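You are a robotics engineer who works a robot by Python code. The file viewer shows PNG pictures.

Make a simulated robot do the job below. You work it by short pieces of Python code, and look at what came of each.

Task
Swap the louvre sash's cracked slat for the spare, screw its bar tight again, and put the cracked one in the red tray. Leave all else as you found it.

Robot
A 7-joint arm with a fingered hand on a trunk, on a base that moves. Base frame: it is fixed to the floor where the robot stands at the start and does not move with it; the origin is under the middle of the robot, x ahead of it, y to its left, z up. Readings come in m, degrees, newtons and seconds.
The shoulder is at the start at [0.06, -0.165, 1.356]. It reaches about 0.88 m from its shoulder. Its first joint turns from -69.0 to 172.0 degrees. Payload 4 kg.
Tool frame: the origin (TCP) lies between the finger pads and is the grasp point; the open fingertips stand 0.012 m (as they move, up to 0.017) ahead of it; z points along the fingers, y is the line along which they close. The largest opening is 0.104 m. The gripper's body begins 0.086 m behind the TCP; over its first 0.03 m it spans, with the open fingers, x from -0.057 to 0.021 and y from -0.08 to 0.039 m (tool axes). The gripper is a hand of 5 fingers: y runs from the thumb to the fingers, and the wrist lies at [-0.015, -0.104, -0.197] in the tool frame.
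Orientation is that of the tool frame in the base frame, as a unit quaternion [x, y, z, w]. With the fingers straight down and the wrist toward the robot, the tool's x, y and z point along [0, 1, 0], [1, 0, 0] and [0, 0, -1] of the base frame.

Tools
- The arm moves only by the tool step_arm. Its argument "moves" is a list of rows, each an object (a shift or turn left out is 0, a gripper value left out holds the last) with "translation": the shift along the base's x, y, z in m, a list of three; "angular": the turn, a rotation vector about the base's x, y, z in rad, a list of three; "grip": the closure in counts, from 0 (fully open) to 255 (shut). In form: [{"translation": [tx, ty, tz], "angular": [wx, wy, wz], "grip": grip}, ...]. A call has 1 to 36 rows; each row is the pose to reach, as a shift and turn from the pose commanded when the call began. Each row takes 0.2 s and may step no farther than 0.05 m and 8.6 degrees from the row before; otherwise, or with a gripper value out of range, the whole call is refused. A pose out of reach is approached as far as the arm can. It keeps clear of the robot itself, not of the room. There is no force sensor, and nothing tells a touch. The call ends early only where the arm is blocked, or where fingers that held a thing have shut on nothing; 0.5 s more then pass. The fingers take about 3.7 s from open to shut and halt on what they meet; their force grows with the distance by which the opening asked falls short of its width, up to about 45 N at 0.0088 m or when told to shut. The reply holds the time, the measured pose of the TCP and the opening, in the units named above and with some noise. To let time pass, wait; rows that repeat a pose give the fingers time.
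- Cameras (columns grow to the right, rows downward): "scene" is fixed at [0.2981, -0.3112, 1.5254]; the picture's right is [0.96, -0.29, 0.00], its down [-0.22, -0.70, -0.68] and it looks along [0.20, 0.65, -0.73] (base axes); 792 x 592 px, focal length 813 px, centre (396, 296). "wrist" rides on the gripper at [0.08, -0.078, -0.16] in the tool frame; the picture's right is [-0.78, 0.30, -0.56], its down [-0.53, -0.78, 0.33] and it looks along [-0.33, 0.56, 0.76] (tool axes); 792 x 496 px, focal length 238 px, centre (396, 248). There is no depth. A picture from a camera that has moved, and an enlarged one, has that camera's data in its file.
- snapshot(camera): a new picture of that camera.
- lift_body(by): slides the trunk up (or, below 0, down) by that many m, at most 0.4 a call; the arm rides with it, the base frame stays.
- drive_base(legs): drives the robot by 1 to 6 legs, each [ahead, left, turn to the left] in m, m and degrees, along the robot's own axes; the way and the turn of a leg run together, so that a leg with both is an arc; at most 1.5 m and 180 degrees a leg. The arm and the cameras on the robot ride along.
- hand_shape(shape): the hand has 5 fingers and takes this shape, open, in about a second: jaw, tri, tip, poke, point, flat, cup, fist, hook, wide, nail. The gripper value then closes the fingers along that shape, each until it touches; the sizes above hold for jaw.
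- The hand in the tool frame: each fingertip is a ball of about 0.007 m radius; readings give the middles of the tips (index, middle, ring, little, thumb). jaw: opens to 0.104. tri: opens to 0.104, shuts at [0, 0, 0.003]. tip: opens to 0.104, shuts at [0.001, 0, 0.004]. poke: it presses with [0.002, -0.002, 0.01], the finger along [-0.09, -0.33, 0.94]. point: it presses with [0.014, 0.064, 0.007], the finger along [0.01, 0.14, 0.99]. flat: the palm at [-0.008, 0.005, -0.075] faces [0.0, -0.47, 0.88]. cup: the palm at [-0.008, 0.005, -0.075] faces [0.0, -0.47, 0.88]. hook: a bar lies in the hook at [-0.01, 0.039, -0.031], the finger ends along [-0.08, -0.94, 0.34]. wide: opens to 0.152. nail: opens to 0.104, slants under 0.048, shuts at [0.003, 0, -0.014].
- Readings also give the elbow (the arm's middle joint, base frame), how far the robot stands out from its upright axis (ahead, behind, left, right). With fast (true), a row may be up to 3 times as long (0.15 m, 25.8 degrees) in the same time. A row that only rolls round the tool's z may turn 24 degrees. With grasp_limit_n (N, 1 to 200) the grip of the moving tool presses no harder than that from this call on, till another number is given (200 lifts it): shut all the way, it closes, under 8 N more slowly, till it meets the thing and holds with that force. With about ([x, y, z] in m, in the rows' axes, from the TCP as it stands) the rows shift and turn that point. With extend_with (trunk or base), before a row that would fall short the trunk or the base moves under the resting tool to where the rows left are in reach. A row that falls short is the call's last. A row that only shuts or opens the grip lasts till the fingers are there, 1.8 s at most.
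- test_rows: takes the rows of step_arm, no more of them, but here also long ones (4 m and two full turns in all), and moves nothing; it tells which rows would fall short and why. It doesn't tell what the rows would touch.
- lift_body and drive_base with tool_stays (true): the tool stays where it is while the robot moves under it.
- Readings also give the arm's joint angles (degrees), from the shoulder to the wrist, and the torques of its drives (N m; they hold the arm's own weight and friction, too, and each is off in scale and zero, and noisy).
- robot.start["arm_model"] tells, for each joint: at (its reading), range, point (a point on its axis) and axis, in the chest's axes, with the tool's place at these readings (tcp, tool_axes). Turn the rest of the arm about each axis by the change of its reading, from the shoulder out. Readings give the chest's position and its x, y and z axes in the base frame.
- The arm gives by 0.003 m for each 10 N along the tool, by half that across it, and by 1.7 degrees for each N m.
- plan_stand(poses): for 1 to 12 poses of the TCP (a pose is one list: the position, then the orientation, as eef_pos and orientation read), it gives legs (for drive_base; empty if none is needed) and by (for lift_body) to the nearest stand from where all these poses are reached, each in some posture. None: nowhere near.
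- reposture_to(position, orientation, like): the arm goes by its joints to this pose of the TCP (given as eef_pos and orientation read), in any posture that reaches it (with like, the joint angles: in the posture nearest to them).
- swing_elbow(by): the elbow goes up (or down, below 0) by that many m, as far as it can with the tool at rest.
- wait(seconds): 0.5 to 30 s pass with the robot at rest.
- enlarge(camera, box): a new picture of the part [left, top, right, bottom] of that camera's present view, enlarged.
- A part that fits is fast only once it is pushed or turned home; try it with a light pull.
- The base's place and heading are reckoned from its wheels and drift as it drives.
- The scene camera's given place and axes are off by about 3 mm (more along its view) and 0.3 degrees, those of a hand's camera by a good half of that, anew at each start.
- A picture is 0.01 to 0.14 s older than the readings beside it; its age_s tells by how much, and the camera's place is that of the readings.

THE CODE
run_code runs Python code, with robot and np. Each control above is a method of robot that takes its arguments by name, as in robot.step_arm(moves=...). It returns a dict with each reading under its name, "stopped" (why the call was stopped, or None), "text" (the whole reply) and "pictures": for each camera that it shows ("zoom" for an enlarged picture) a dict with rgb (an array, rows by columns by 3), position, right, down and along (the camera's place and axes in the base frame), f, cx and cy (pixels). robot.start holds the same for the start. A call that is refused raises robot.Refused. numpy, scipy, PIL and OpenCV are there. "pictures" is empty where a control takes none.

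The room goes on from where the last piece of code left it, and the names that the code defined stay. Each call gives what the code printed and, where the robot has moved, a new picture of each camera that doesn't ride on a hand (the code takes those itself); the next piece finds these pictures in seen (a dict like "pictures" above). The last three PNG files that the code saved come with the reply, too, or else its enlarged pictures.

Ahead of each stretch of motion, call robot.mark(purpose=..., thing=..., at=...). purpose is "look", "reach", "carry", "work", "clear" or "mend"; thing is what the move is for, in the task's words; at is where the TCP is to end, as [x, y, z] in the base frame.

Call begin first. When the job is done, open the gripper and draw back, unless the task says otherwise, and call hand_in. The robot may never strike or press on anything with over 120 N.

Request:
begin()

```text
The code runs in /workdir/runs/start0.
t: 0.0
eef_pos: [0.2236, 0.2196, 0.9773]
orientation: [0.707, 0.707, 0.0, 0.0]
gripper_width: 0.1036
shape: jaw
fingertips: [[0.0065, 0.0579, 0.0024], [-0.0111, 0.0589, 0.0041], [-0.0281, 0.0593, -0.0002], [-0.0433, 0.0572, -0.0193], [-0.0002, -0.059, 0.0027]]
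joint angles: [7.3, -10.9, -84.0, 109.1, -33.5, -112.6, 68.9]
joint torques: [2.75, -9.57, -1.04, 6.13, -0.73, 0.38, 0.09]
elbow: [0.1045, -0.0817, 1.0273]
trunk travel left (down, up): [-0.851, 0.059]
robot x, y, heading: [-0.0004, 0.0018, -0.2]
stands out: [0.299, 0.24, 0.253, 0.24]
chest position: [-0.0002, 0.0007, 1.3561]
chest axes: [[1.0, 0.0, -0.0006], [0.0, 1.0, 0.0], [0.0006, 0.0, 1.0]]
at 0 s; pictures: scene
```

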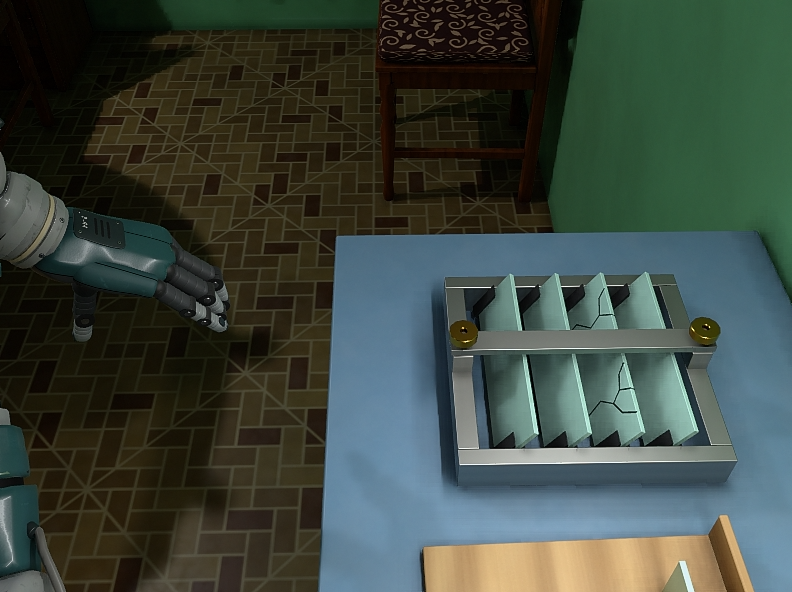

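```python
import numpy as np
from PIL import Image
print(robot.start.keys())
print(robot.start['arm_model'])
print(robot.start['text'])
r=robot.snapshot(camera='wrist')
print({k:v for k,v in r['pictures']['wrist'].items() if k!='rgb'})
Image.fromarray(r['pictures']['wrist']['rgb']).save('w0.png')
z=robot.enlarge(camera='scene',box=[420,250,760,504])
Image.fromarray(z['pictures']['zoom']['rgb']).save('z0.png')
print({k:v for k,v in z['pictures']['zoom'].items() if k!='rgb'})
print({k:v for k,v in robot.start['pictures']['scene'].items() if k!='rgb'})
```

```text
dict_keys(['stopped', 'text', 't', 'eef_pos', 'orientation', 'gripper_width', 'shape', 'fingertips', 'joint angles', 'joint torques', 'elbow', 'trunk travel left (down, up)', 'robot x, y, heading', 'stands out', 'chest position', 'chest axes', 'pictures', 'arm_model'])
{'at': [7.32, -10.88, -84.02, 109.06, -33.49, -112.57, 68.91], 'range': [[-66.0, 170.0], [-23.0, 147.0], [-147.0, 147.0], [2.0, 144.0], [-164.0, 164.0], [-115.0, 115.0], [-172.0, 172.0]], 'point': [[0.0592, -0.095, -0.0001], [0.0592, -0.165, -0.0001], [0.072, -0.1458, -0.0994], [0.1035, -0.0813, -0.3272], [0.1099, 0.0169, -0.2924], [0.1173, 0.2043, -0.1822], [0.1504, 0.2043, -0.2261]], 'axis': [[0.0, -1.0, 0.0], [-0.9918, 0.0, -0.128], [0.1257, 0.1888, -0.9739], [0.9889, -0.1024, 0.1078], [0.0339, 0.8615, 0.5066], [0.7449, -0.3597, 0.5619], [0.6023, 0.0002, -0.7983]], 'slides': [False, False, False, False, False, False, False], 'tcp': [0.2218, 0.2194, -0.3794], 'tool_axes': [[-0.0002, 1.0, 0.0001], [1.0, 0.0002, 0.0006], [0.0006, 0.0001, -1.0]]}
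t: 0.0
eef_pos: [0.2236, 0.2196, 0.9773]
orientation: [0.707, 0.707, 0.0, 0.0]
gripper_width: 0.1036
shape: jaw
fingertips: [[0.0065, 0.0579, 0.0024], [-0.0111, 0.0589, 0.0041], [-0.0281, 0.0593, -0.0002], [-0.0433, 0.0572, -0.0193], [-0.0002, -0.059, 0.0027]]
joint angles: [7.3, -10.9, -84.0, 109.1, -33.5, -112.6, 68.9]
joint torques: [2.75, -9.57, -1.04, 6.13, -0.73, 0.38, 0.09]
elbow: [0.1045, -0.0817, 1.0273]
trunk travel left (down, up): [-0.851, 0.059]
robot x, y, heading: [-0.0004, 0.0018, -0.2]
stands out: [0.299, 0.24, 0.253, 0.24]
chest position: [-0.0002, 0.0007, 1.3561]
chest axes: [[1.0, 0.0, -0.0006], [0.0, 1.0, 0.0], [0.0006, 0.0, 1.0]]
{'position': array([0.1443, 0.2991, 1.1369]), 'right': array([ 0.2974, -0.7752,  0.5574]), 'down': array([-0.7757, -0.5364, -0.3323]), 'along': array([ 0.5566, -0.3336, -0.7609]), 'f': 238.4, 'cx': 396.0, 'cy': 248.0, 'age_s': 0.036}
{'position': array([ 0.2981, -0.3112,  1.5254]), 'right': array([ 0.9556, -0.2948,  0.    ]), 'down': array([-0.2159, -0.6998, -0.6809]), 'along': array([ 0.2007,  0.6507, -0.7324]), 'f': 1894.4, 'cx': -55.9, 'cy': 107.3, 'age_s': 0.051}
{'position': array([ 0.2981, -0.3112,  1.5254]), 'right': array([ 0.9556, -0.2948,  0.    ]), 'down': array([-0.2159, -0.6998, -0.6809]), 'along': array([ 0.2007,  0.6507, -0.7324]), 'f': 813.3, 'cx': 396.0, 'cy': 296.0, 'age_s': 0.051}
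at 0 s; pictures: w0.png, z0.png
```

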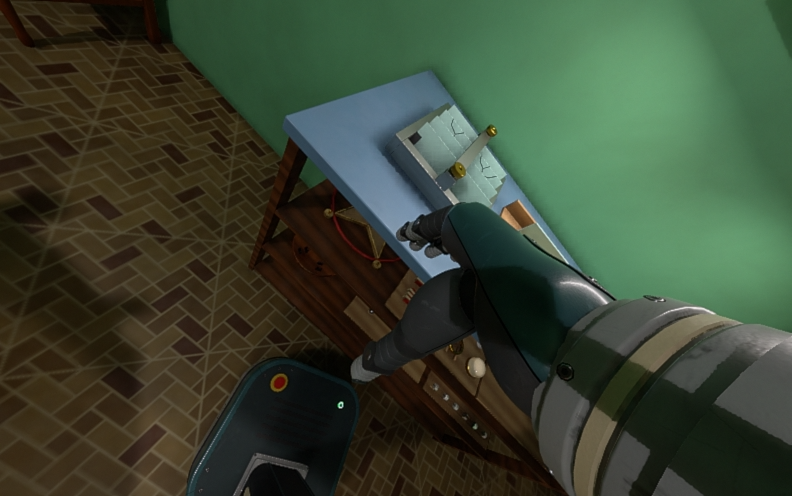

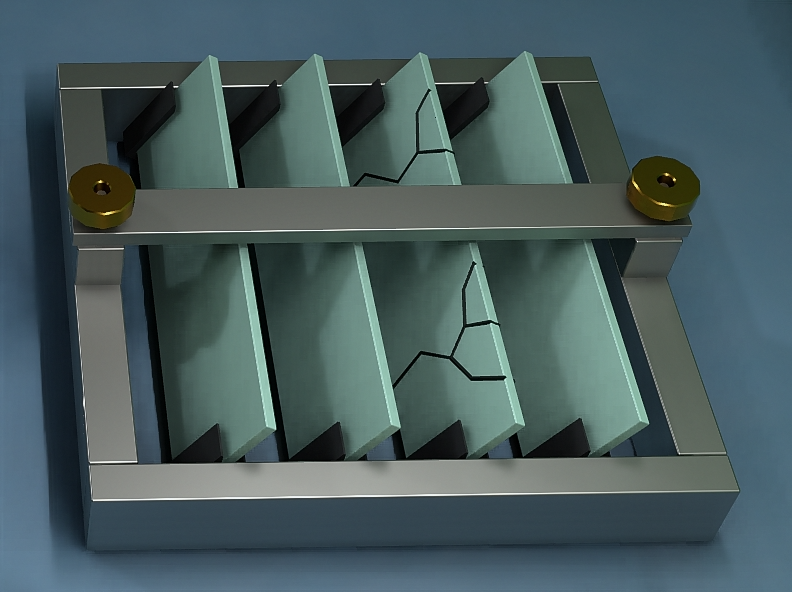

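```python
def zoom(cam,box,name):
    z=robot.enlarge(camera=cam,box=box)['pictures']['zoom']
    Image.fromarray(z['rgb']).save(name); return z
zA=zoom('scene',[420,290,552,389],'zA.png')
zB=zoom('scene',[640,290,772,389],'zB.png')
zW=zoom('wrist',[370,80,590,270],'zW.png')
W0=r['pictures']['wrist']; S0=robot.start['pictures']['scene']
print(zW['rgb'].shape)
```

```text
(496, 792, 3)
at 0 s; pictures: zA.png, zB.png, zW.png
```

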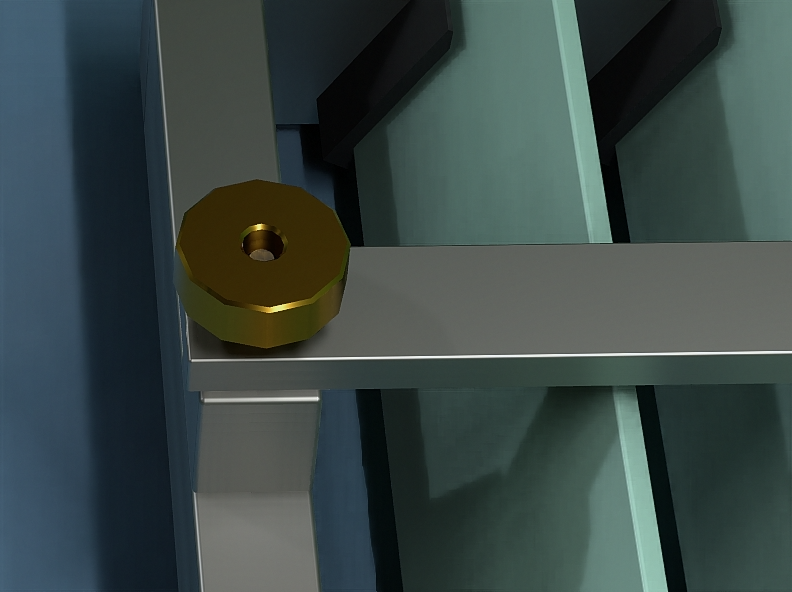

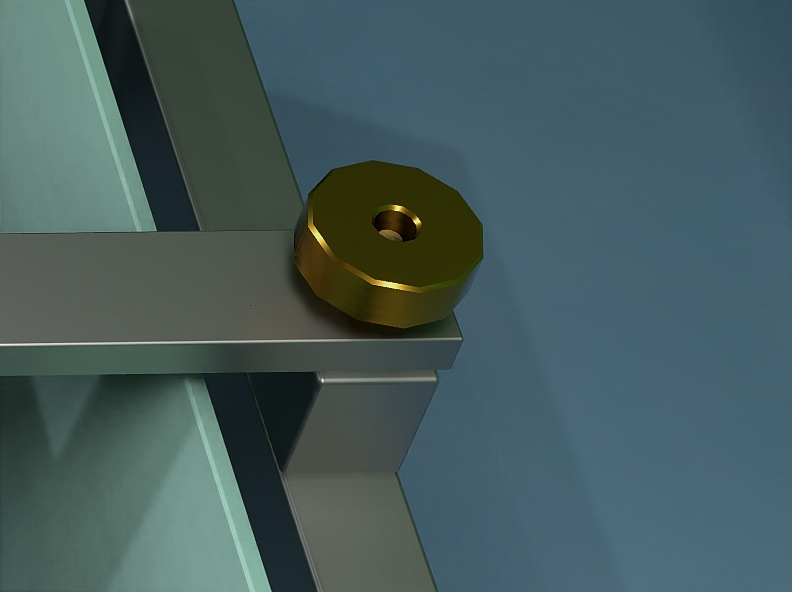

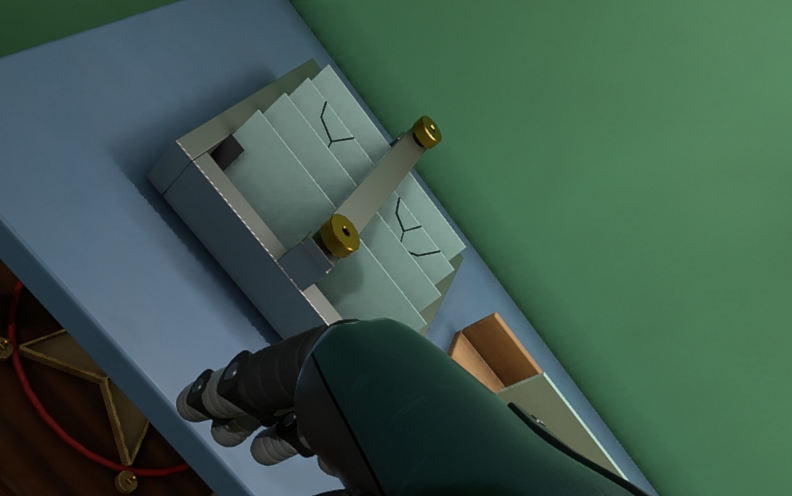

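```python
def ray(p,u,v):
    d=np.array(p['along'])+np.array(p['right'])*(u-p['cx'])/p['f']+np.array(p['down'])*(v-p['cy'])/p['f']
    return np.array(p['position']),d/np.linalg.norm(d)
def tri(*obs):
    A=np.zeros((3,3));b=np.zeros(3);rs=[ray(*o) for o in obs]
    for o,d in rs:
        M=np.eye(3)-np.outer(d,d);A+=M;b+=M@o
    x=np.linalg.solve(A,b)
    return x.round(4),[round(float(np.linalg.norm(np.cross(x-o,d))),4) for o,d in rs]
def onz(p,u,v,z):
    o,d=ray(p,u,v);return (o+d*(z-o[2])/d[2]).round(4)
def proj(p,x):
    d=np.array(x)-p['position'];a=d@p['along']
    return np.array([p['cx']+p['f']*(d@p['right'])/a,p['cy']+p['f']*(d@p['down'])/a])
Z0=z['pictures']['zoom']
print('nutA',tri((zA,264,242),(zW,343,233)))
print('nutB',tri((zB,397,223),(zW,431,128)))
print('frame far-left top',tri((Z0,58,64),(zW,177,141)))
print('frame far-right top',tri((Z0,591,57),(zW,313,59)))
print('table corner',tri((S0,336,236),(W0,286,116)))
print('table corner2',tri((S0,757,231),(W0,431,70)))
for a,b in [((210,56),(260,110)),((316,54),(286,93)),((420,53),(308,78)),((526,52),(329,65))]:
    print('slat',tri((Z0,*a),(zW,*b)))
print('rack',tri((S0,722,516),(zW,495,313)))
```

```text
nutA (array([0.5083, 0.1517, 0.9331]), [0.0011, 0.0011])
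nutB (array([0.7324, 0.0877, 0.9339]), [0.0002, 0.0002])
frame far-left top (array([0.5324, 0.2671, 0.8858]), [0.0007, 0.0007])
frame far-right top (array([0.7749, 0.1977, 0.8858]), [0.0002, 0.0002])
table corner (array([0.444 , 0.4126, 0.8429]), [0.0004, 0.0004])
table corner2 (array([0.943 , 0.2672, 0.8448]), [0.0003, 0.0003])
slat (array([0.5919, 0.2306, 0.9097]), [0.0001, 0.0001])
slat (array([0.6385, 0.2175, 0.9096]), [0.0002, 0.0002])
slat (array([0.6846, 0.2048, 0.9089]), [0.0001, 0.0001])
slat (array([0.7312, 0.1911, 0.909 ]), [0.0001, 0.0001])
rack (array([ 0.6619, -0.0735,  0.8918]), [0.0006, 0.0006])
at 0 s; pictures: none, as the robot has not moved
```

```python
zWA=zoom('wrist',[410,140,509,202],'zWA.png')
zWB=zoom('wrist',[440,100,539,162],'zWB.png')
zR=zoom('scene',[600,448,792,592],'zR.png')
```

```text
at 0 s; pictures: zWA.png, zWB.png, zR.png
```

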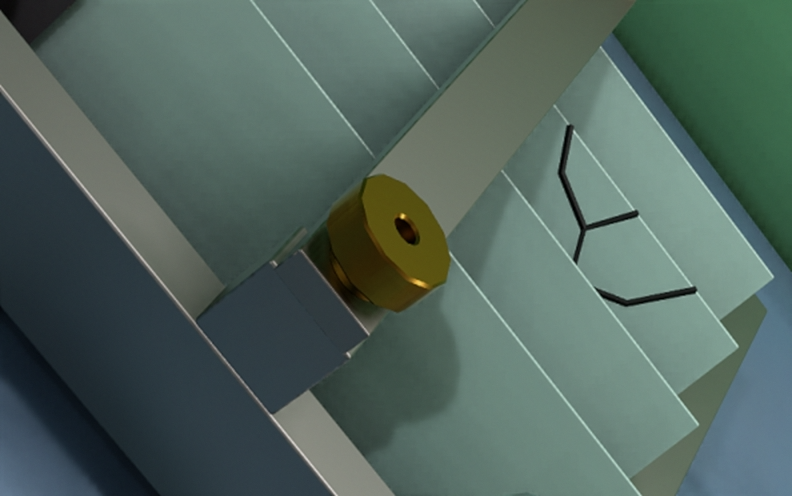

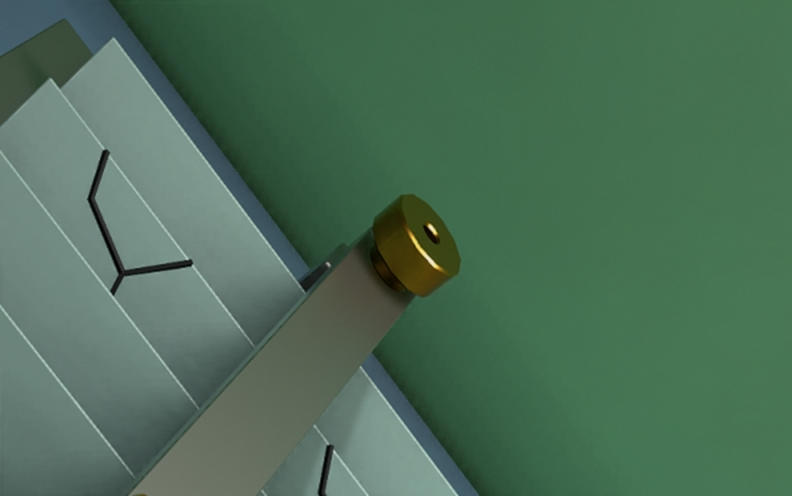

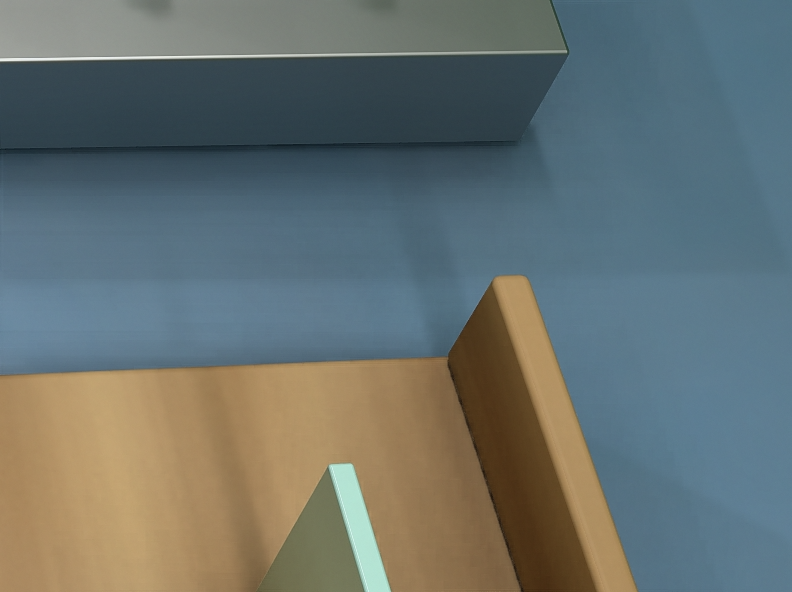

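```python
A=tri((zA,264,241),(zWA,407,228));B=tri((zB,397,222),(zWB,431.5,233));print(A,B)
print('bar corner near-left top',tri((zA,190,360),(zWA,368,335)))
print('post corner',tri((zA,201,400),(zWA,349,357)))
print('post foot',tri((zA,195,492),(zWA,272,413)))
print('spare top corner',tri((zR,331,465),(zW,542,373)))
print('rack wall foot',tri((zR,448,358),(zW,461,331)))
print('slat4 near top',tri((Z0,643,422),(zWA,773,277)))
print('slat3 near top',tri((Z0,518,425),(zWA,738,347)))
print('slat2 near top',tri((Z0,393,427),(zWA,698,424)))
print('slat4 far top',tri((Z0,525,52),(zWB,114,39)))
print('slat3 far top',tri((Z0,420,53),(zWB,51,79)))
c=[onz(Z0,*p,0.8858) for p in [(58,64),(591,57),(739,490),(92,500)]];print(c)
for i in range(4):
    d=c[(i+1)%4]-c[i];print(np.linalg.norm(d),np.degrees(np.arctan2(d[1],d[0])))
print('table edge',onz(S0,336,236,.844),onz(S0,320,591,.844),onz(S0,757,231,.844),onz(S0,791,300,.844))
print('rack',onz(S0,423,547,.854),onz(S0,425,591,.854),onz(S0,708,535,.854))
```

```text
(array([0.5082, 0.151 , 0.935 ]), [0.0005, 0.0005]) (array([0.7317, 0.087 , 0.9349]), [0.0, 0.0])
bar corner near-left top (array([0.4935, 0.1429, 0.9196]), [0.0007, 0.0007])
post corner (array([0.495 , 0.1407, 0.9116]), [0.0007, 0.0007])
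post foot (array([0.4952, 0.1405, 0.8875]), [0.0007, 0.0007])
spare top corner (array([ 0.5947, -0.1068,  0.9158]), [0.0003, 0.0003])
rack wall foot (array([ 0.6603, -0.0728,  0.8562]), [0.0005, 0.0005])
slat4 near top (array([ 0.6749, -0.0012,  0.9095]), [0.0001, 0.0001])
slat3 near top (array([0.6284, 0.0118, 0.9095]), [0.0, 0.0])
slat2 near top (array([0.5821, 0.0252, 0.9095]), [0.0, 0.0])
slat4 far top (array([0.7308, 0.1913, 0.909 ]), [0.0001, 0.0001])
slat3 far top (array([0.6845, 0.2047, 0.9091]), [0.0, 0.0])
[array([0.5328, 0.2678, 0.8858]), array([0.7751, 0.1979, 0.8858]), array([ 0.7084, -0.0277,  0.8858]), array([0.4669, 0.0422, 0.8858])]
0.2521810857300761 -16.092075772057683
0.23525358658264914 -106.47063153115012
0.2514125295207063 163.85738944278822
0.23502801960617375 73.71639214598896
table edge [0.4441 0.4121 0.844 ] [ 0.3211 -0.0159  0.844 ] [0.9435 0.2675 0.844 ] [0.9128 0.1556 0.844 ]
rack [ 0.4162 -0.0085  0.854 ] [ 0.4054 -0.0463  0.854 ] [ 0.6609 -0.0722  0.854 ]
at 0 s; pictures: none, as the robot has not moved
```

```python
th=np.radians(-16.15);U=np.array([np.cos(th),np.sin(th),0]);V=np.array([-np.sin(th),np.cos(th),0]);Zv=np.array([0,0,1.])
C=(A[0]+B[0])/2;C[2]=0
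def S(x):
    d=np.array(x)-C;return np.array([d@U,d@V,d[2]]).round(4)
def Wd(u,v,z):return C+u*U+v*V+z*Zv
def onv(p,a,b,v):
    o,d=ray(p,a,b);t=(v-(o-C)@V)/(d@V);return o+d*t
def onu(p,a,b,u):
    o,d=ray(p,a,b);t=(u-(o-C)@U)/(d@U);return o+d*t
print(C,[S(x) for x in c])
for x in [A[0],B[0],[0.6284,0.0118,0.9095],[0.6845,0.2047,0.9091],[0.5947,-0.1068,0.9158],[0.6603,-0.0728,0.8562],[0.4162,-0.0085,0.854],[0.4441,0.4121,.844],[0.3211,-0.0159,.844],[0.9435,0.2675,.844],[0,0,0],[0.2981,-0.3112,1.5254]]:print(S(x))
zN=zoom('scene',[560,385,692,484],'zN.png')
zF=zoom('scene',[530,255,662,354],'zF.png')
zWF=zoom('wrist',[385,100,484,162],'zWF.png')
```

```text
[0.61995 0.119   0.     ] [array([-0.1251,  0.1187,  0.8858]), array([0.1271, 0.1189, 0.8858]), array([ 0.1258, -0.1163,  0.8858]), array([-0.1256, -0.1163,  0.8858])]
[-1.162e-01 -3.000e-04  9.350e-01]
[1.162e-01 3.000e-04 9.349e-01]
[ 0.0379 -0.1006  0.9095]
[0.0382 0.1003 0.9091]
[ 0.0386 -0.2239  0.9158]
[ 0.0921 -0.173   0.8562]
[-0.1602 -0.1791  0.854 ]
[-0.2504  0.2326  0.844 ]
[-0.2495 -0.2127  0.844 ]
[0.2695 0.2326 0.844 ]
[-0.5624 -0.2867  0.    ]
[-0.1895 -0.5027  1.5254]
at 0 s; pictures: zN.png, zF.png, zWF.png
```

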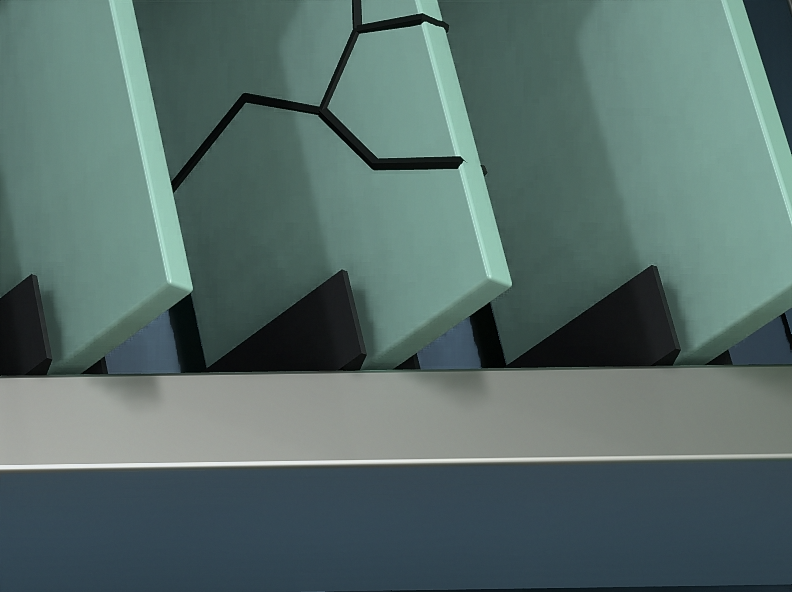

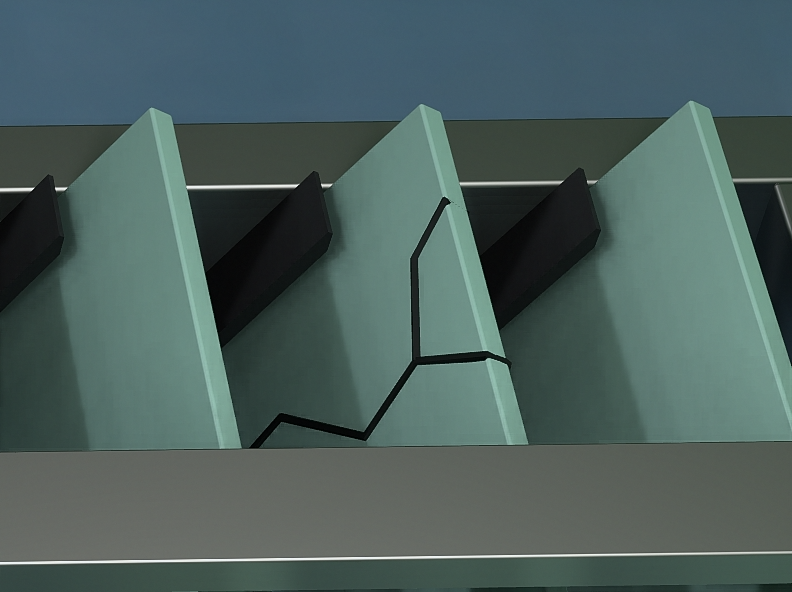

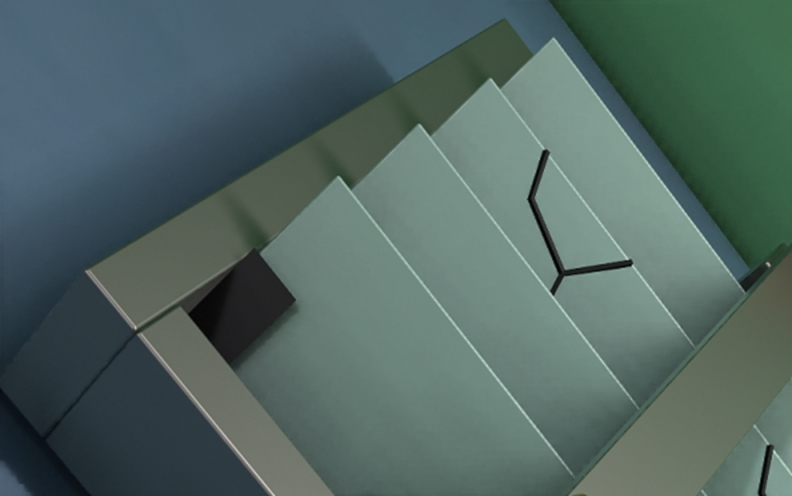

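```python
for n,p in [('top upper corner',(489,278)),('top lower corner',(512,286)),('upper face at clip',(366,365)),('lower face at frame',(395,369)),('lower clip tip',(416,354)),('upper clip tip near',(366,356)),('upper clip tip near2',(360,354))]:
    print(n,S(onv(zN,*p,-0.1005)))
for n,p in [('top upper corner',(420,104)),('top lower corner',(441,112)),('upper face at clip',(327,190)),('clip tip',(314,171)),('clip tip2',(319,173))]:
    print(n,S(onv(zF,*p,0.1003)))
print('clip1 far tip',S(tri((Z0,171,82),(zWF,254,249))[0]),'inner',S(tri((zA,452,32),(zWF,296,299))[0]))
print('clip1 inner bottom',S(onv(zA,325,162,0.085)),S(onv(zA,317,99,0.102)), S(onv(zA,354,148,0.085)))
print('frame inner',S(onz(zN,400,370,.8865)),S(onz(zF,250,186,.8865)),S(onz(zN,400,461,.8865)),S(onz(zF,250,124,.8865)))
print('bar',[S(onz(p,a,b,.9196)) for p,a,b in [(zA,190,360),(zA,700,353),(zA,700,242),(zB,100,232),(zB,100,343),(zB,462,338)]])
print('nutA',[S(onz(zA,a,b,.934)) for a,b in [(177,244),(350,244),(258,180),(270,312)]])
print('nut side',S(onv(zA,270,312,-0.0125)),S(onv(zA,267,348,-0.0125)))
print('hole',S(onz(zA,241,242,.935)),S(onz(zA,288,242,.935)),S(onz(zA,244,243,.934)),S(onz(zA,283,243,.934)))
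print('spare',[S(onz(zR,a,b,.9158)) for a,b in [(330,465),(353,464),(364,591),(390,591)]], S(onv(zR,259,591,-.2239)))
```

```text
top upper corner [ 0.0369 -0.1005  0.9108]
top lower corner [ 0.0409 -0.1005  0.9086]
upper face at clip [ 0.0232 -0.1005  0.8874]
lower face at frame [ 0.0279 -0.1005  0.8861]
lower clip tip [ 0.0303 -0.1005  0.8903]
upper clip tip near [ 0.0227 -0.1005  0.8899]
upper clip tip near2 [ 0.0217 -0.1005  0.8905]
top upper corner [0.0378 0.1003 0.9095]
top lower corner [0.042  0.1003 0.9074]
upper face at clip [0.025  0.1003 0.8876]
clip tip [0.0218 0.1003 0.8926]
clip tip2 [0.0228 0.1003 0.892 ]
clip1 far tip [-0.0739  0.1016  0.8901] inner [-0.0732  0.0866  0.8901]
clip1 inner bottom [-0.0938  0.085   0.8577] [-0.0937  0.102   0.8561] [-0.0887  0.085   0.8614]
frame inner [ 0.0286 -0.1009  0.8865] [0.0115 0.1025 0.8865] [ 0.0251 -0.1168  0.8865] [0.0141 0.1182 0.8865]
bar [array([-0.1277, -0.0114,  0.9196]), array([-0.0459, -0.0113,  0.9196]), array([-0.0428,  0.012 ,  0.9196]), array([0.0748, 0.0121, 0.9196]), array([ 0.0693, -0.0113,  0.9196]), array([ 0.1277, -0.0113,  0.9196])]
nutA [array([-1.298e-01,  7.000e-04,  9.340e-01]), array([-1.022e-01,  3.000e-04,  9.340e-01]), array([-0.1159,  0.0141,  0.934 ]), array([-0.1159, -0.0136,  0.934 ])]
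nut side [-0.1158 -0.0125  0.9327] [-0.1158 -0.0125  0.9237]
hole [-1.196e-01  1.000e-04  9.350e-01] [-0.1122 -0.      0.935 ] [-1.191e-01  8.000e-04  9.340e-01] [-1.129e-01  6.000e-04  9.340e-01]
spare [array([ 0.0381, -0.2242,  0.9158]), array([ 0.0426, -0.2241,  0.9158]), array([ 0.0382, -0.2488,  0.9158]), array([ 0.0431, -0.2488,  0.9158])] [ 0.0387 -0.2239  0.857 ]
at 0 s; pictures: none, as the robot has not moved
```

```python
zb=zoom('wrist',[150,230,574,496],'zb.png')
im=np.clip((zb['rgb']/255.)**0.55*255,0,255).astype('uint8');Image.fromarray(im).save('zb.png')
for h in [0.15,0.2,0.25,0.3]:
    print(h,[onz(W0,a,b,h)[:2] for a,b in [(190,460),(215,410),(245,372),(275,357),(310,362),(345,380),(358,405),(352,450),(335,495)]])
print('leg foot',S(onz(W0,252,268,0)))
print([m for m in dir(robot) if not m.startswith('_')])
```

```text
0.15 [array([-0.1061,  0.2088]), array([0.0069, 0.2224]), array([0.1173, 0.2058]), array([0.1864, 0.1461]), array([0.2133, 0.0258]), array([ 0.2032, -0.1319]), array([ 0.1428, -0.2211]), array([ 0.0103, -0.2567]), array([-0.1113, -0.2474])]
0.2 [array([-0.0934,  0.2134]), array([0.0139, 0.2263]), array([0.1186, 0.2106]), array([0.1843, 0.1538]), array([0.2098, 0.0396]), array([ 0.2002, -0.1101]), array([ 0.1429, -0.1948]), array([ 0.0171, -0.2285]), array([-0.0984, -0.2197])]
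0.25 [array([-0.0807,  0.2179]), array([0.0208, 0.2302]), array([0.12  , 0.2153]), array([0.1821, 0.1616]), array([0.2063, 0.0535]), array([ 0.1972, -0.0883]), array([ 0.1429, -0.1684]), array([ 0.0238, -0.2004]), array([-0.0854, -0.192 ])]
0.3 [array([-0.068 ,  0.2225]), array([0.0278, 0.2341]), array([0.1214, 0.22  ]), array([0.18  , 0.1693]), array([0.2028, 0.0673]), array([ 0.1942, -0.0664]), array([ 0.143 , -0.1421]), array([ 0.0306, -0.1722]), array([-0.0725, -0.1643])]
leg foot [-0.2295  0.2154  0.    ]
['Refused', 'start']
at 0 s; pictures: zb.png
```

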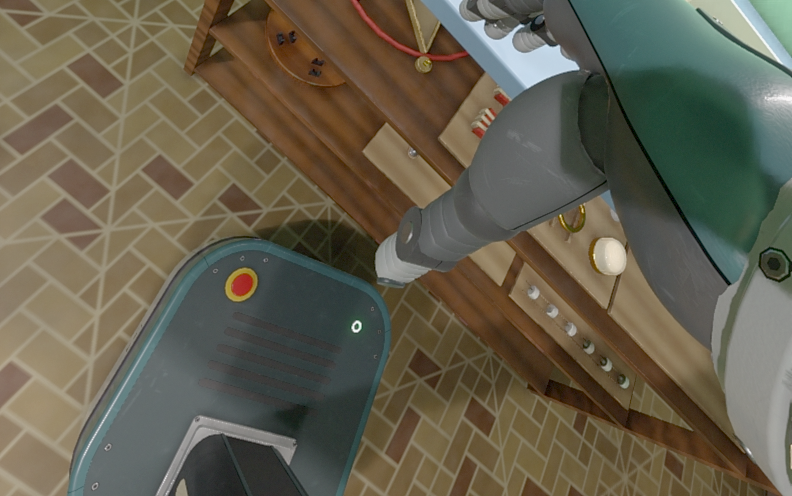

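```python
from scipy.spatial.transform import Rotation as Ro
from scipy.optimize import least_squares
am=robot.start['arm_model'];q0=np.array(am['at']);rng=np.array(am['range']);PT=np.array(am['point']);AX=np.array(am['axis']);AX/=np.linalg.norm(AX,axis=1)[:,None]
def fk(q):
    R=np.eye(3);t=np.zeros(3);pts=[]
    for i in range(7):
        Ri=Ro.from_rotvec(AX[i]*np.radians(q[i]-q0[i])).as_matrix()
        pts.append(R@PT[i]+t)
        t=t+R@(PT[i]-Ri@PT[i]);R=R@Ri
    return R@np.array(am['tcp'])+t,R@np.array(am['tool_axes']).T,pts
def Rdown(psi):
    a=np.radians(psi);y=np.array([np.cos(a),np.sin(a),0]);z=-Zv;return np.c_[np.cross(y,z),y,z]
def ik(p,R,qi,w=0.002):
    def f(q):
        a,b,_=fk(q);return np.r_[(a-p)*100,Ro.from_matrix(b@R.T).as_rotvec()*20,w*(q-qi)]
    s=least_squares(f,np.clip(qi,rng[:,0]+3.1,rng[:,1]-3.1),bounds=(rng[:,0]+3,rng[:,1]-3))
    return s.x,np.linalg.norm(s.fun[:6])
st=robot.start
P0=np.array(st['eef_pos']);R0=Ro.from_quat(st['orientation']).as_matrix()
def emu(stand,poses,dz=0):
    x,y,h=stand;Rh=Ro.from_euler('z',-h,degrees=True).as_matrix();rows=[]
    for p,R in poses:
        pp=Rh@(np.array(p)-[x,y,dz]);RR=Rh@R
        rows.append(dict(translation=(pp-P0).tolist(),angular=Ro.from_matrix(RR@R0.T).as_rotvec().tolist()))
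    return robot.test_rows(moves=rows)
s=Wd(-0.55,0.0,0)
o=emu((s[0],s[1],20),[(Wd(-.116,0,.98),Rdown(0))]+[(Wd(-.116,0,.935),Rdown(a)) for a in [-45,-90,-120,-90,-45,0,45,90,120,150,175]])
print(o)
o=emu((s[0],s[1],20),[(Wd(.116,0,.98),Rdown(0))]+[(Wd(.116,0,.935),Rdown(a)) for a in [-45,-90,-120,-90,-45,0,45,90,120,150,175]])
print(o['text'])
```

```text
{'stopped': None, 'text': 'would fall short: row 1, 4, 5 (row 1: joint 4 at its end (1 is at the shoulder); short by 0.16 m and 6.0 degrees; another posture of the arm reaches the last pose; with extend_with the robot looks for a place from which the rows are in reach)\nfingertips at the last pose, as now bent (base frame): [[0.294, -0.237, 0.932], [0.3, -0.221, 0.931], [0.308, -0.206, 0.935], [0.316, -0.193, 0.954], [0.403, -0.281, 0.933]]', 'would fall short': 'row 1, 4, 5 (row 1: joint 4 at its end (1 is at the shoulder); short by 0.16 m and 6.0 degrees; another posture of the arm reaches the last pose; with extend_with the robot looks for a place from which the rows are in reach)', 'fingertips at the last pose, as now bent (base frame)': [[0.294, -0.237, 0.932], [0.3, -0.221, 0.931], [0.308, -0.206, 0.935], [0.316, -0.193, 0.954], [0.403, -0.281, 0.933]], 'pictures': {}}
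would fall short: row 11, 12 (row 11: the arm is stretched; short by 0.002 m and 12.0 degrees; the last pose is in reach with the trunk moved by -0.05 m; with extend_with the robot looks for a place from which the rows are in reach)
fingertips at the last pose, as now bent (base frame): [[0.482, -0.374, 0.932], [0.488, -0.358, 0.931], [0.495, -0.343, 0.935], [0.503, -0.33, 0.954], [0.59, -0.418, 0.933]]
at 0 s; pictures: scene
```

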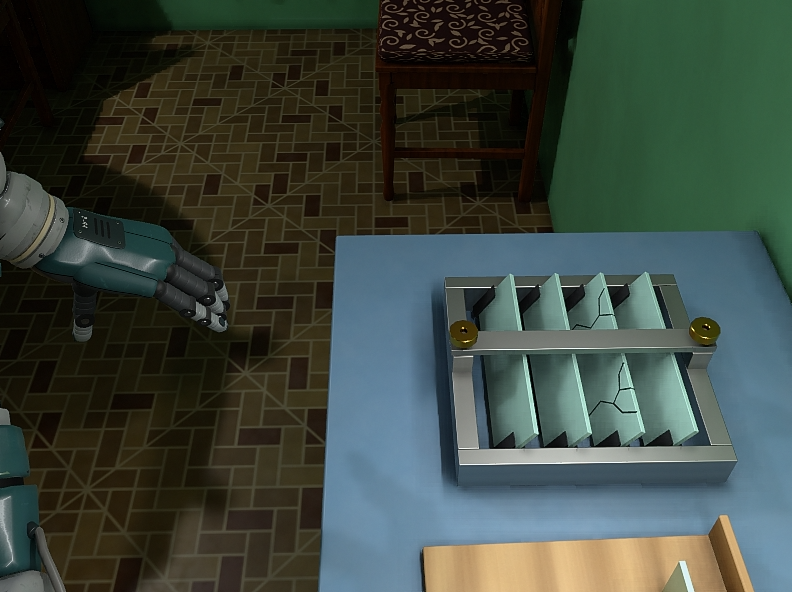

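```python
def tochest(stand,p,R,cz=1.356):
    x,y,h=stand;Rh=Ro.from_euler('z',-h,degrees=True).as_matrix()
    return Rh@(np.array(p)-[x,y,cz]),Rh@R
from scipy.spatial.transform import Slerp
def track(q,p1,R1,n=12):
    p,R,_=fk(q);sl=Slerp([0,1],Ro.from_matrix([R,R1]));emax=0
    for t in np.linspace(0,1,n+1)[1:]:
        q,e=ik(p+(p1-p)*t,sl(t).as_matrix(),q);emax=max(e,emax)
    return q,e,emax
np.set_printoptions(suppress=True,linewidth=200)
for (u,v,h) in [(-0.55,0.0,20),(-0.55,-0.15,30)]:
    s=Wd(u,v,0);stand=(s[0],s[1],h);print(stand)
    for nu in [-.116,.116]:
        q,e,em=track(q0.copy(),*tochest(stand,Wd(nu,0,.935),Rdown(0)));print(' nut',nu,q.round(),e,em)
        for sg in [-1,1]:
            qq=q.copy()
            for a in range(30,181,30):
                qq,e,em=track(qq,*tochest(stand,Wd(nu,0,.935),Rdown(sg*a)),n=3)
                print('   ',sg*a,qq.round(),round(e,2),(fk(qq)[2][3]+[0,0,1.356]).round(2))
```

```text
(np.float64(0.0916547678856019), np.float64(0.2719841420709815), 20)
 nut -0.116 [ -8.  69. -36. 133.   5. -70.  86.] 0.0003206207342863914 0.000328793912992828
    -30 [ -3.  53. -34. 131.   2. -98.  98.] 0.0 [ 0.06 -0.43  1.14]
    -60 [  -9.   13.  -10.  125.  -28. -112.   80.] 0.0 [ 0.03 -0.24  1.02]
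    -90 [  -0.  -14.    7.  116.  -55. -112.   81.] 0.0 [ 0.08 -0.09  1.02]
    -120 [   6.  -20.   19.  109.  -60. -112.   99.] 3.3 [ 0.11 -0.05  1.04]
    -150 [  14.  -20.   31.  101.  -55. -112.  123.] 7.88 [ 0.15 -0.06  1.05]
    -180 [  93.  -20.  136.   97. -119.  -71.  141.] 0.0 [ 0.38 -0.06  1.36]
    30 [ -7.  81. -39. 129.  12. -40.  67.] 0.0 [ 0.07 -0.5   1.29]
    60 [  4.  85. -48. 122.  54. -20.   8.] 0.0 [ 0.08 -0.5   1.31]
    90 [  9.  80. -44. 112. 102. -37. -61.] 0.0 [ 0.08 -0.5   1.29]
    120 [ 18.  71. -44. 104. 105. -64. -87.] 0.0 [ 0.11 -0.48  1.24]
    150 [  28.   63.  -49.   98.   99.  -86. -107.] 0.0 [ 0.15 -0.46  1.21]
    180 [  35.   56.  -55.   97.   91. -102. -125.] 0.0 [ 0.18 -0.44  1.2 ]
 nut 0.116 [ 15.  58. -27.  93.  32. -56.  46.] 0.0003577596618954912 0.0003577596618954912
    -30 [ 18.  48. -25.  93.  15. -78.  72.] 0.0 [ 0.15 -0.41  1.14]
    -60 [ 25.  38. -24.  85.   6. -98.  91.] 0.0 [ 0.19 -0.37  1.12]
    -90 [  33.   29.  -21.   71.    0. -111.  109.] 0.0 [ 0.24 -0.32  1.11]
    -120 [  43.    7.   19.   52.  -43. -112.  112.] 0.0 [ 0.3  -0.21  1.12]
    -150 [  58.    9.   40.   28.  -52. -112.  141.] 0.0 [ 0.35 -0.23  1.19]
    -180 [  69.   15.   90.   14.  -86. -107.  169.] 0.78 [ 0.36 -0.27  1.24]
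    30 [ 18.  63. -31.  86.  64. -42.   0.] 0.0 [ 0.13 -0.46  1.2 ]
    60 [ 24.  58. -28.  72.  91. -55. -52.] 0.0 [ 0.15 -0.45  1.19]
    90 [ 37.  50. -31.  54.  95. -78. -88.] 0.0 [ 0.21 -0.42  1.19]
    120 [  53.   41.  -41.   30.   89.  -97. -120.] 0.0 [ 0.28 -0.38  1.21]
    150 [  66.   29.  -52.    7.   77. -105. -155.] 0.62 [ 0.34 -0.32  1.24]
    180 [  67.   33.  -79.   24.   90. -105. -169.] 1.27 [ 0.33 -0.33  1.24]
(np.float64(0.049931820048061494), np.float64(0.1279036242216002), 30)
 nut -0.116 [  0.  43. -31. 126.   1. -88.  73.] 0.00016786883027077986 0.0001877583233656033
    -30 [   5.   29.  -30.  120.  -10. -110.   88.] 0.0 [ 0.1  -0.32  1.06]
    -60 [   3.   -5.   -7.  111.  -46. -112.   78.] 0.0 [ 0.1  -0.13  1.02]
    -90 [  10.  -20.    9.  102.  -61. -112.   92.] 1.25 [ 0.14 -0.05  1.04]
    -120 [  14.  -20.   17.   96.  -56. -112.  117.] 6.2 [ 0.15 -0.05  1.05]
    -150 [  95.  -20.  144.   83. -136.  -71.  146.] 1.56 [ 0.38 -0.06  1.37]
    -180 [  97.  -17.  144.   87. -123.  -73.  161.] 0.0 [ 0.39 -0.08  1.38]
    30 [ -0.  57. -32. 126.  16. -63.  55.] 0.0 [ 0.08 -0.45  1.16]
    60 [  8.  68. -40. 120.  42. -41.  21.] 0.0 [ 0.09 -0.48  1.22]
    90 [ 17.  68. -45. 111.  81. -42. -35.] 0.0 [ 0.11 -0.48  1.23]
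    120 [ 25.  61. -46. 101.  97. -63. -72.] 0.0 [ 0.15 -0.46  1.2 ]
    150 [ 34.  54. -51.  92.  97. -84. -96.] 0.0 [ 0.19 -0.43  1.19]
    180 [  42.   47.  -57.   87.   93. -100. -117.] 0.0 [ 0.23 -0.4   1.18]
 nut 0.116 [ 20.  46. -23.  89.  22. -66.  50.] 0.0002544251935116003 0.0002577621598359427
    -30 [ 25.  37. -23.  85.   6. -86.  74.] 0.0 [ 0.19 -0.36  1.11]
    -60 [  32.   27.  -21.   73.   -3. -102.   93.] 0.0 [ 0.24 -0.32  1.11]
    -90 [  42.   20.  -16.   55.   -8. -111.  113.] 0.0 [ 0.29 -0.28  1.13]
    -120 [  56.   13.    3.   27.  -21. -111.  134.] 0.0 [ 0.34 -0.24  1.19]
    -150 [  67.   16.   12.    7.  -16. -107.  162.] 1.46 [ 0.37 -0.26  1.24]
    -180 [  72.    9.   99.   27.  -90. -103.  169.] 3.17 [ 0.38 -0.24  1.25]
    30 [ 21.  54. -27.  84.  48. -49.  14.] 0.0 [ 0.15 -0.43  1.17]
    60 [ 26.  53. -26.  72.  78. -53. -37.] 0.0 [ 0.17 -0.43  1.17]
    90 [ 38.  46. -28.  54.  89. -73. -77.] 0.0 [ 0.22 -0.41  1.18]
    120 [  55.   37.  -36.   25.   85.  -92. -113.] 0.0 [ 0.3  -0.36  1.21]
    150 [  66.   28.  -45.    7.   76. -100. -145.] 1.53 [ 0.35 -0.31  1.25]
    180 [  68.   24.  -63.    7.   77. -104. -169.] 2.26 [ 0.36 -0.29  1.25]
at 0 s; pictures: none, as the robot has not moved
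```

```python
print('right leg foot',S(onz(zb,529,389,0)),S(onz(zb,545,395,0)),S(onz(zb,186,70,0)))
for v in [-.3,-.4,-.5,-.6,-.7,-.8,-.9]:
    print(v,[proj(W0,Wd(u,v,.85)).round() for u in [-.25,0,.27]])
zt=zoom('wrist',[490,200,682,320],'zt.png')
```

```text
right leg foot [-0.2291 -0.9925  0.    ] [-0.2121 -1.0514  0.    ] [-0.2351  0.2232  0.    ]
-0.3 [array([502., 353.]), array([525., 265.]), array([538., 211.])]
-0.4 [array([533., 387.]), array([547., 293.]), array([556., 234.])]
-0.5 [array([562., 420.]), array([568., 320.]), array([572., 256.])]
-0.6 [array([589., 450.]), array([588., 345.]), array([588., 278.])]
-0.7 [array([614., 478.]), array([607., 369.]), array([603., 298.])]
-0.8 [array([637., 504.]), array([626., 392.]), array([618., 318.])]
-0.9 [array([659., 528.]), array([643., 414.]), array([632., 337.])]
at 0 s; pictures: zt.png
```

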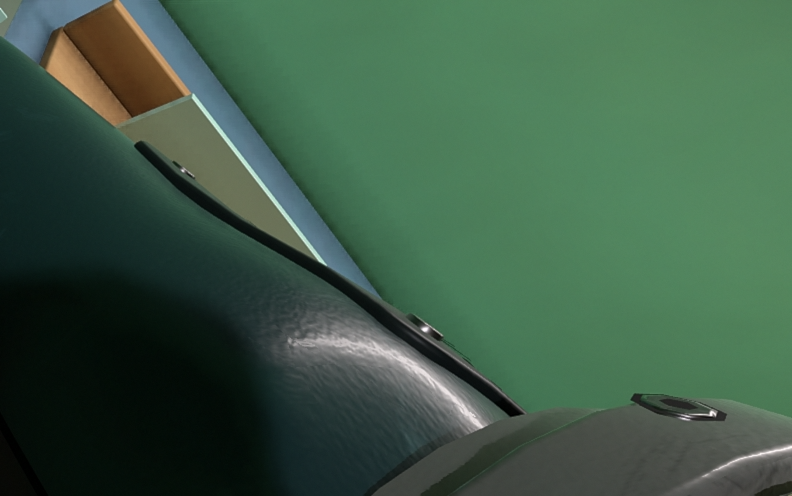

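```python
s=Wd(-0.555,-0.16,0);h=32
a=np.radians(h);d=Ro.from_euler('z',-a/2).apply(s)/(np.sin(a/2)/(a/2))
print(s,d)
robot.mark(purpose='reach',thing="near thumb nut of the sash's bar",at=Wd(-.116,0,.935).tolist())
st=robot.drive_base(legs=[[float(d[0]),float(d[1]),h]])
print(st['text'])
st=robot.hand_shape(shape='tri');print(st['text'])
def snap(cam,name):
    p=robot.snapshot(camera=cam)['pictures'][cam];Image.fromarray(p['rgb']).save(name);return p
W1=snap('wrist','w1.png')
```

```text
[0.04234761 0.11968902 0.        ] [0.07466454 0.10473584 0.        ]
t: 2.1
eef_pos: [0.1061, 0.4244, 0.9762]
orientation: [0.475, 0.88, -0.001, 0.0]
gripper_width: 0.1036
shape: jaw
fingertips: [[0.0065, 0.0579, 0.0024], [-0.0111, 0.0589, 0.0041], [-0.0281, 0.0593, -0.0002], [-0.0433, 0.0572, -0.0193], [-0.0002, -0.059, 0.0027]]
joint angles: [7.3, -10.9, -84.0, 109.0, -33.5, -112.6, 68.9]
joint torques: [3.18, -9.27, -0.8, 5.92, -0.66, 0.46, 0.08]
elbow: [0.174, 0.1083, 1.0305]
trunk travel left (down, up): [-0.851, 0.059]
robot x, y, heading: [0.0396, 0.1183, 33.0]
stands out: [0.298, 0.24, 0.252, 0.24]
chest position: [0.0415, 0.1191, 1.3566]
chest axes: [[0.8362, 0.5485, -0.0002], [-0.5485, 0.8362, 0.0006], [0.0005, -0.0003, 1.0]]
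t: 3.0
eef_pos: [0.1055, 0.4274, 0.9774]
orientation: [0.475, 0.88, -0.001, 0.0]
gripper_width: 0.1021
shape: tri
fingertips: [[0.0091, 0.0582, 0.0032], [-0.009, 0.0592, 0.0047], [-0.025, -0.0077, -0.0499], [-0.0371, -0.0092, -0.0557], [-0.0002, -0.059, 0.0027]]
joint angles: [7.3, -10.9, -84.0, 109.0, -33.5, -112.6, 68.9]
joint torques: [2.86, -9.69, -0.98, 6.06, -0.69, 0.33, 0.07]
elbow: [0.174, 0.1083, 1.0305]
trunk travel left (down, up): [-0.851, 0.059]
robot x, y, heading: [0.0397, 0.1185, 33.0]
stands out: [0.299, 0.24, 0.253, 0.24]
chest position: [0.0425, 0.1204, 1.356]
chest axes: [[0.8359, 0.5489, -0.0006], [-0.5489, 0.8359, 0.0], [0.0005, 0.0003, 1.0]]
at 3 s; pictures: scene, w1.png
```

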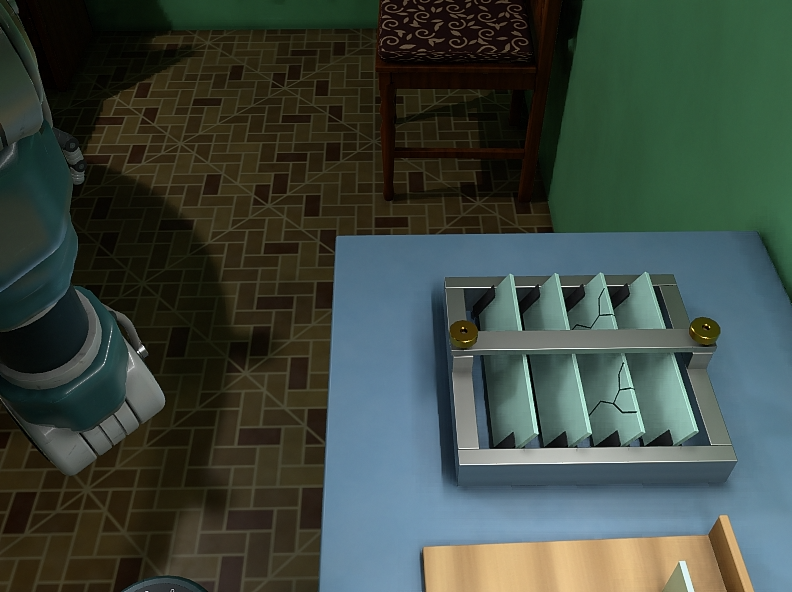

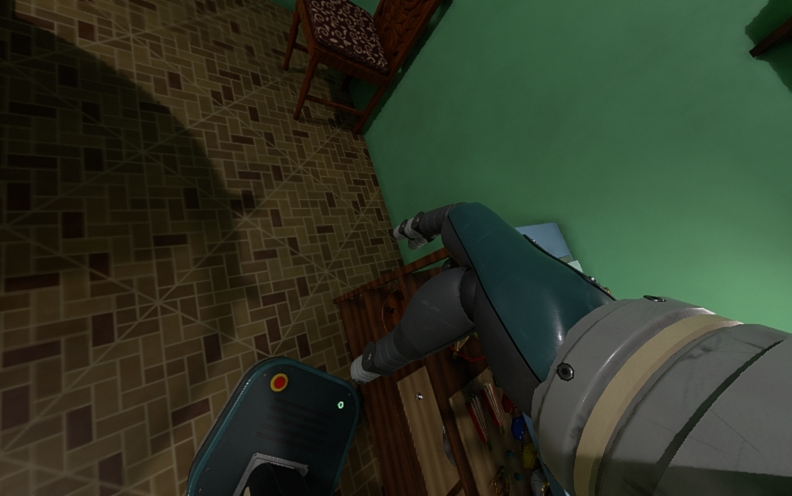

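```python
o=robot.snapshot(camera='wrist');print(o['text'],o.keys())
L=[robot.snapshot(camera='wrist') for i in range(6)]
for o in L:print(o.get('eef_pos'),o.get('orientation'),o['pictures']['wrist']['position'],o['pictures']['wrist']['along'])
```

```text
taken dict_keys(['stopped', 'text', 'taken', 'pictures'])
None None [-0.0035  0.4506  1.1375] [ 0.6466  0.0239 -0.7624]
None None [-0.0035  0.4506  1.1375] [ 0.6466  0.0239 -0.7624]
None None [-0.0035  0.4506  1.1375] [ 0.6466  0.0239 -0.7624]
None None [-0.0035  0.4506  1.1375] [ 0.6466  0.0239 -0.7624]
None None [-0.0035  0.4506  1.1375] [ 0.6466  0.0239 -0.7624]
None None [-0.0035  0.4506  1.1375] [ 0.6466  0.0239 -0.7624]
at 3 s; pictures: none, as the robot has not moved
```

```python
Pc=np.array([0.1058,0.4262,0.977]);Rc=Rdown(33.28);Gc=0
LOG=[]
def rows_of(path):
    return [dict(translation=(np.array(p)-Pc).tolist(),angular=Ro.from_matrix(R@Rc.T).as_rotvec().tolist(),**({} if g is None else dict(grip=int(round(g))))) for p,R,g in path]
def test(poses):
    return robot.test_rows(moves=rows_of([(p,R,None) for p,R in poses]))['text'].split('\n')[0]
def psi_of(R):return np.degrees(np.arctan2(R[1,1],R[0,1]))
def run(path,quiet=False,**kw):
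    global Pc,Rc,Gc,st
    for i in range(0,len(path),36):
        ch=path[i:i+36]
        st=robot.step_arm(moves=rows_of(ch),**kw)
        Pc=np.array(ch[-1][0],float);Rc=ch[-1][1]
        for c_ in ch:
            if c_[2] is not None:Gc=c_[2]
        e=np.array(st['eef_pos'])-Pc;er=np.degrees((Ro.from_quat(st['orientation'])*Ro.from_matrix(Rc).inv()).as_rotvec())
        w=robot.snapshot(camera='wrist')['pictures']['wrist']
        LOG.append(dict(Pc=Pc.copy(),Rc=Rc.copy(),G=Gc,st={k:v for k,v in st.items() if k!='pictures'},w=w))
        if not quiet or st['stopped']:
            print('t',st['t'],'S',S(Pc),'psi %.1f'%psi_of(Rc),'err mm',(e*1000).round(1),'deg',er.round(2),'w',st['gripper_width'],'\n  q',st['joint angles'],'tau',st['joint torques'],'\n  tips',[st['fingertips'][k] for k in (0,1,4)],'elbow',S(st['elbow']))
        if st['stopped']:
            print(st['text']);raise RuntimeError('stopped: '+str(st['stopped']))
    return st
def seg(p0,R0,p1,R1,g=None,dp=0.04,da=7.5,ease=True,n=None):
    p0=np.array(p0,float);p1=np.array(p1,float);rv=Ro.from_matrix(R1@R0.T).as_rotvec()
    k=1.3 if ease else 1
    if n is None:n=max(1,int(np.ceil(k*max(np.linalg.norm(p1-p0)/dp,np.degrees(np.linalg.norm(rv))/da)-1e-6)))
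    out=[]
    for t in np.arange(1,n+1)/n:
        s=t-0.3*np.sin(2*np.pi*t)/(2*np.pi) if ease else t
        out.append((p0+(p1-p0)*s,Ro.from_rotvec(rv*s).as_matrix()@R0,g))
    return out
hA=Wd(-.116,0,.975)
print(test([(hA,Rdown(-25))]+[(Wd(-.116,0,.935),Rdown(a)) for a in [-25,20,60,100,130,155,175,130,90,45,0,-25,-35,-45,-60]]))
print(test([(hA,Rdown(-25))]+[(Wd(.116,0,.935),Rdown(a)) for a in [-25,-60,-70,-80,-90,-45,0,45,90,100,110,120,130]]))
```

```text
every row is in reach
would fall short: row 14 (row 14: the arm is stretched; short by 0.001 m and 5.0 degrees; the last pose is in reach with the trunk moved by -0.05 m; with extend_with the robot looks for a place from which the rows are in reach)
at 3 s; pictures: scene
```

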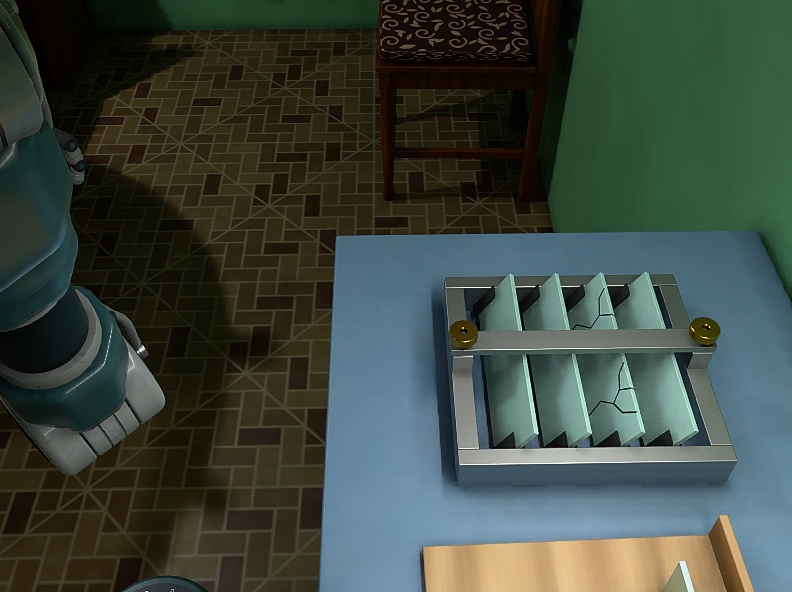

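```python
hA=Wd(-.1162,0,.968)
robot.mark(purpose='reach',thing="near thumb nut of the sash's bar",at=Wd(-.116,0,.937).tolist())
path=seg(Pc,Rc,hA,Rdown(-30),g=145)
n=len(path);path=[(p+Zv*0.02*np.sin(np.pi*(i+1)/n),R,g) for i,(p,R,g) in enumerate(path)]
run(path)
W2=snap('wrist','w2.png')
z2=zoom('scene',[400,250,532,349+0],'z2.png')
zw2=zoom('wrist',[310,230,490,343],'zw2.png')
print(W2['position'],Rc.T@(W2['position']-Pc))
```

```text
t 6.8 S [-0.1162 -0.      0.968 ] psi -30.0 err mm [ 2.3 -1.2 -2.5] deg [ 0.06 -0.1   0.  ] w 0.0443 
  q [-1.6, 10.1, -10.2, 123.8, -27.3, -107.5, 63.5] tau [5.65, 1.96, -0.77, 6.38, -0.78, 0.43, 0.13] 
  tips [[0.0091, 0.0282, 0.0036], [-0.0088, 0.0286, 0.0041], [0.0005, -0.03, 0.0031]] elbow [-0.34   -0.2493  1.0192]
[0.483  0.2579 1.1257] [ 0.07963198 -0.07523061 -0.1577    ]
at 7 s; pictures: scene, w2.png, z2.png, zw2.png
```

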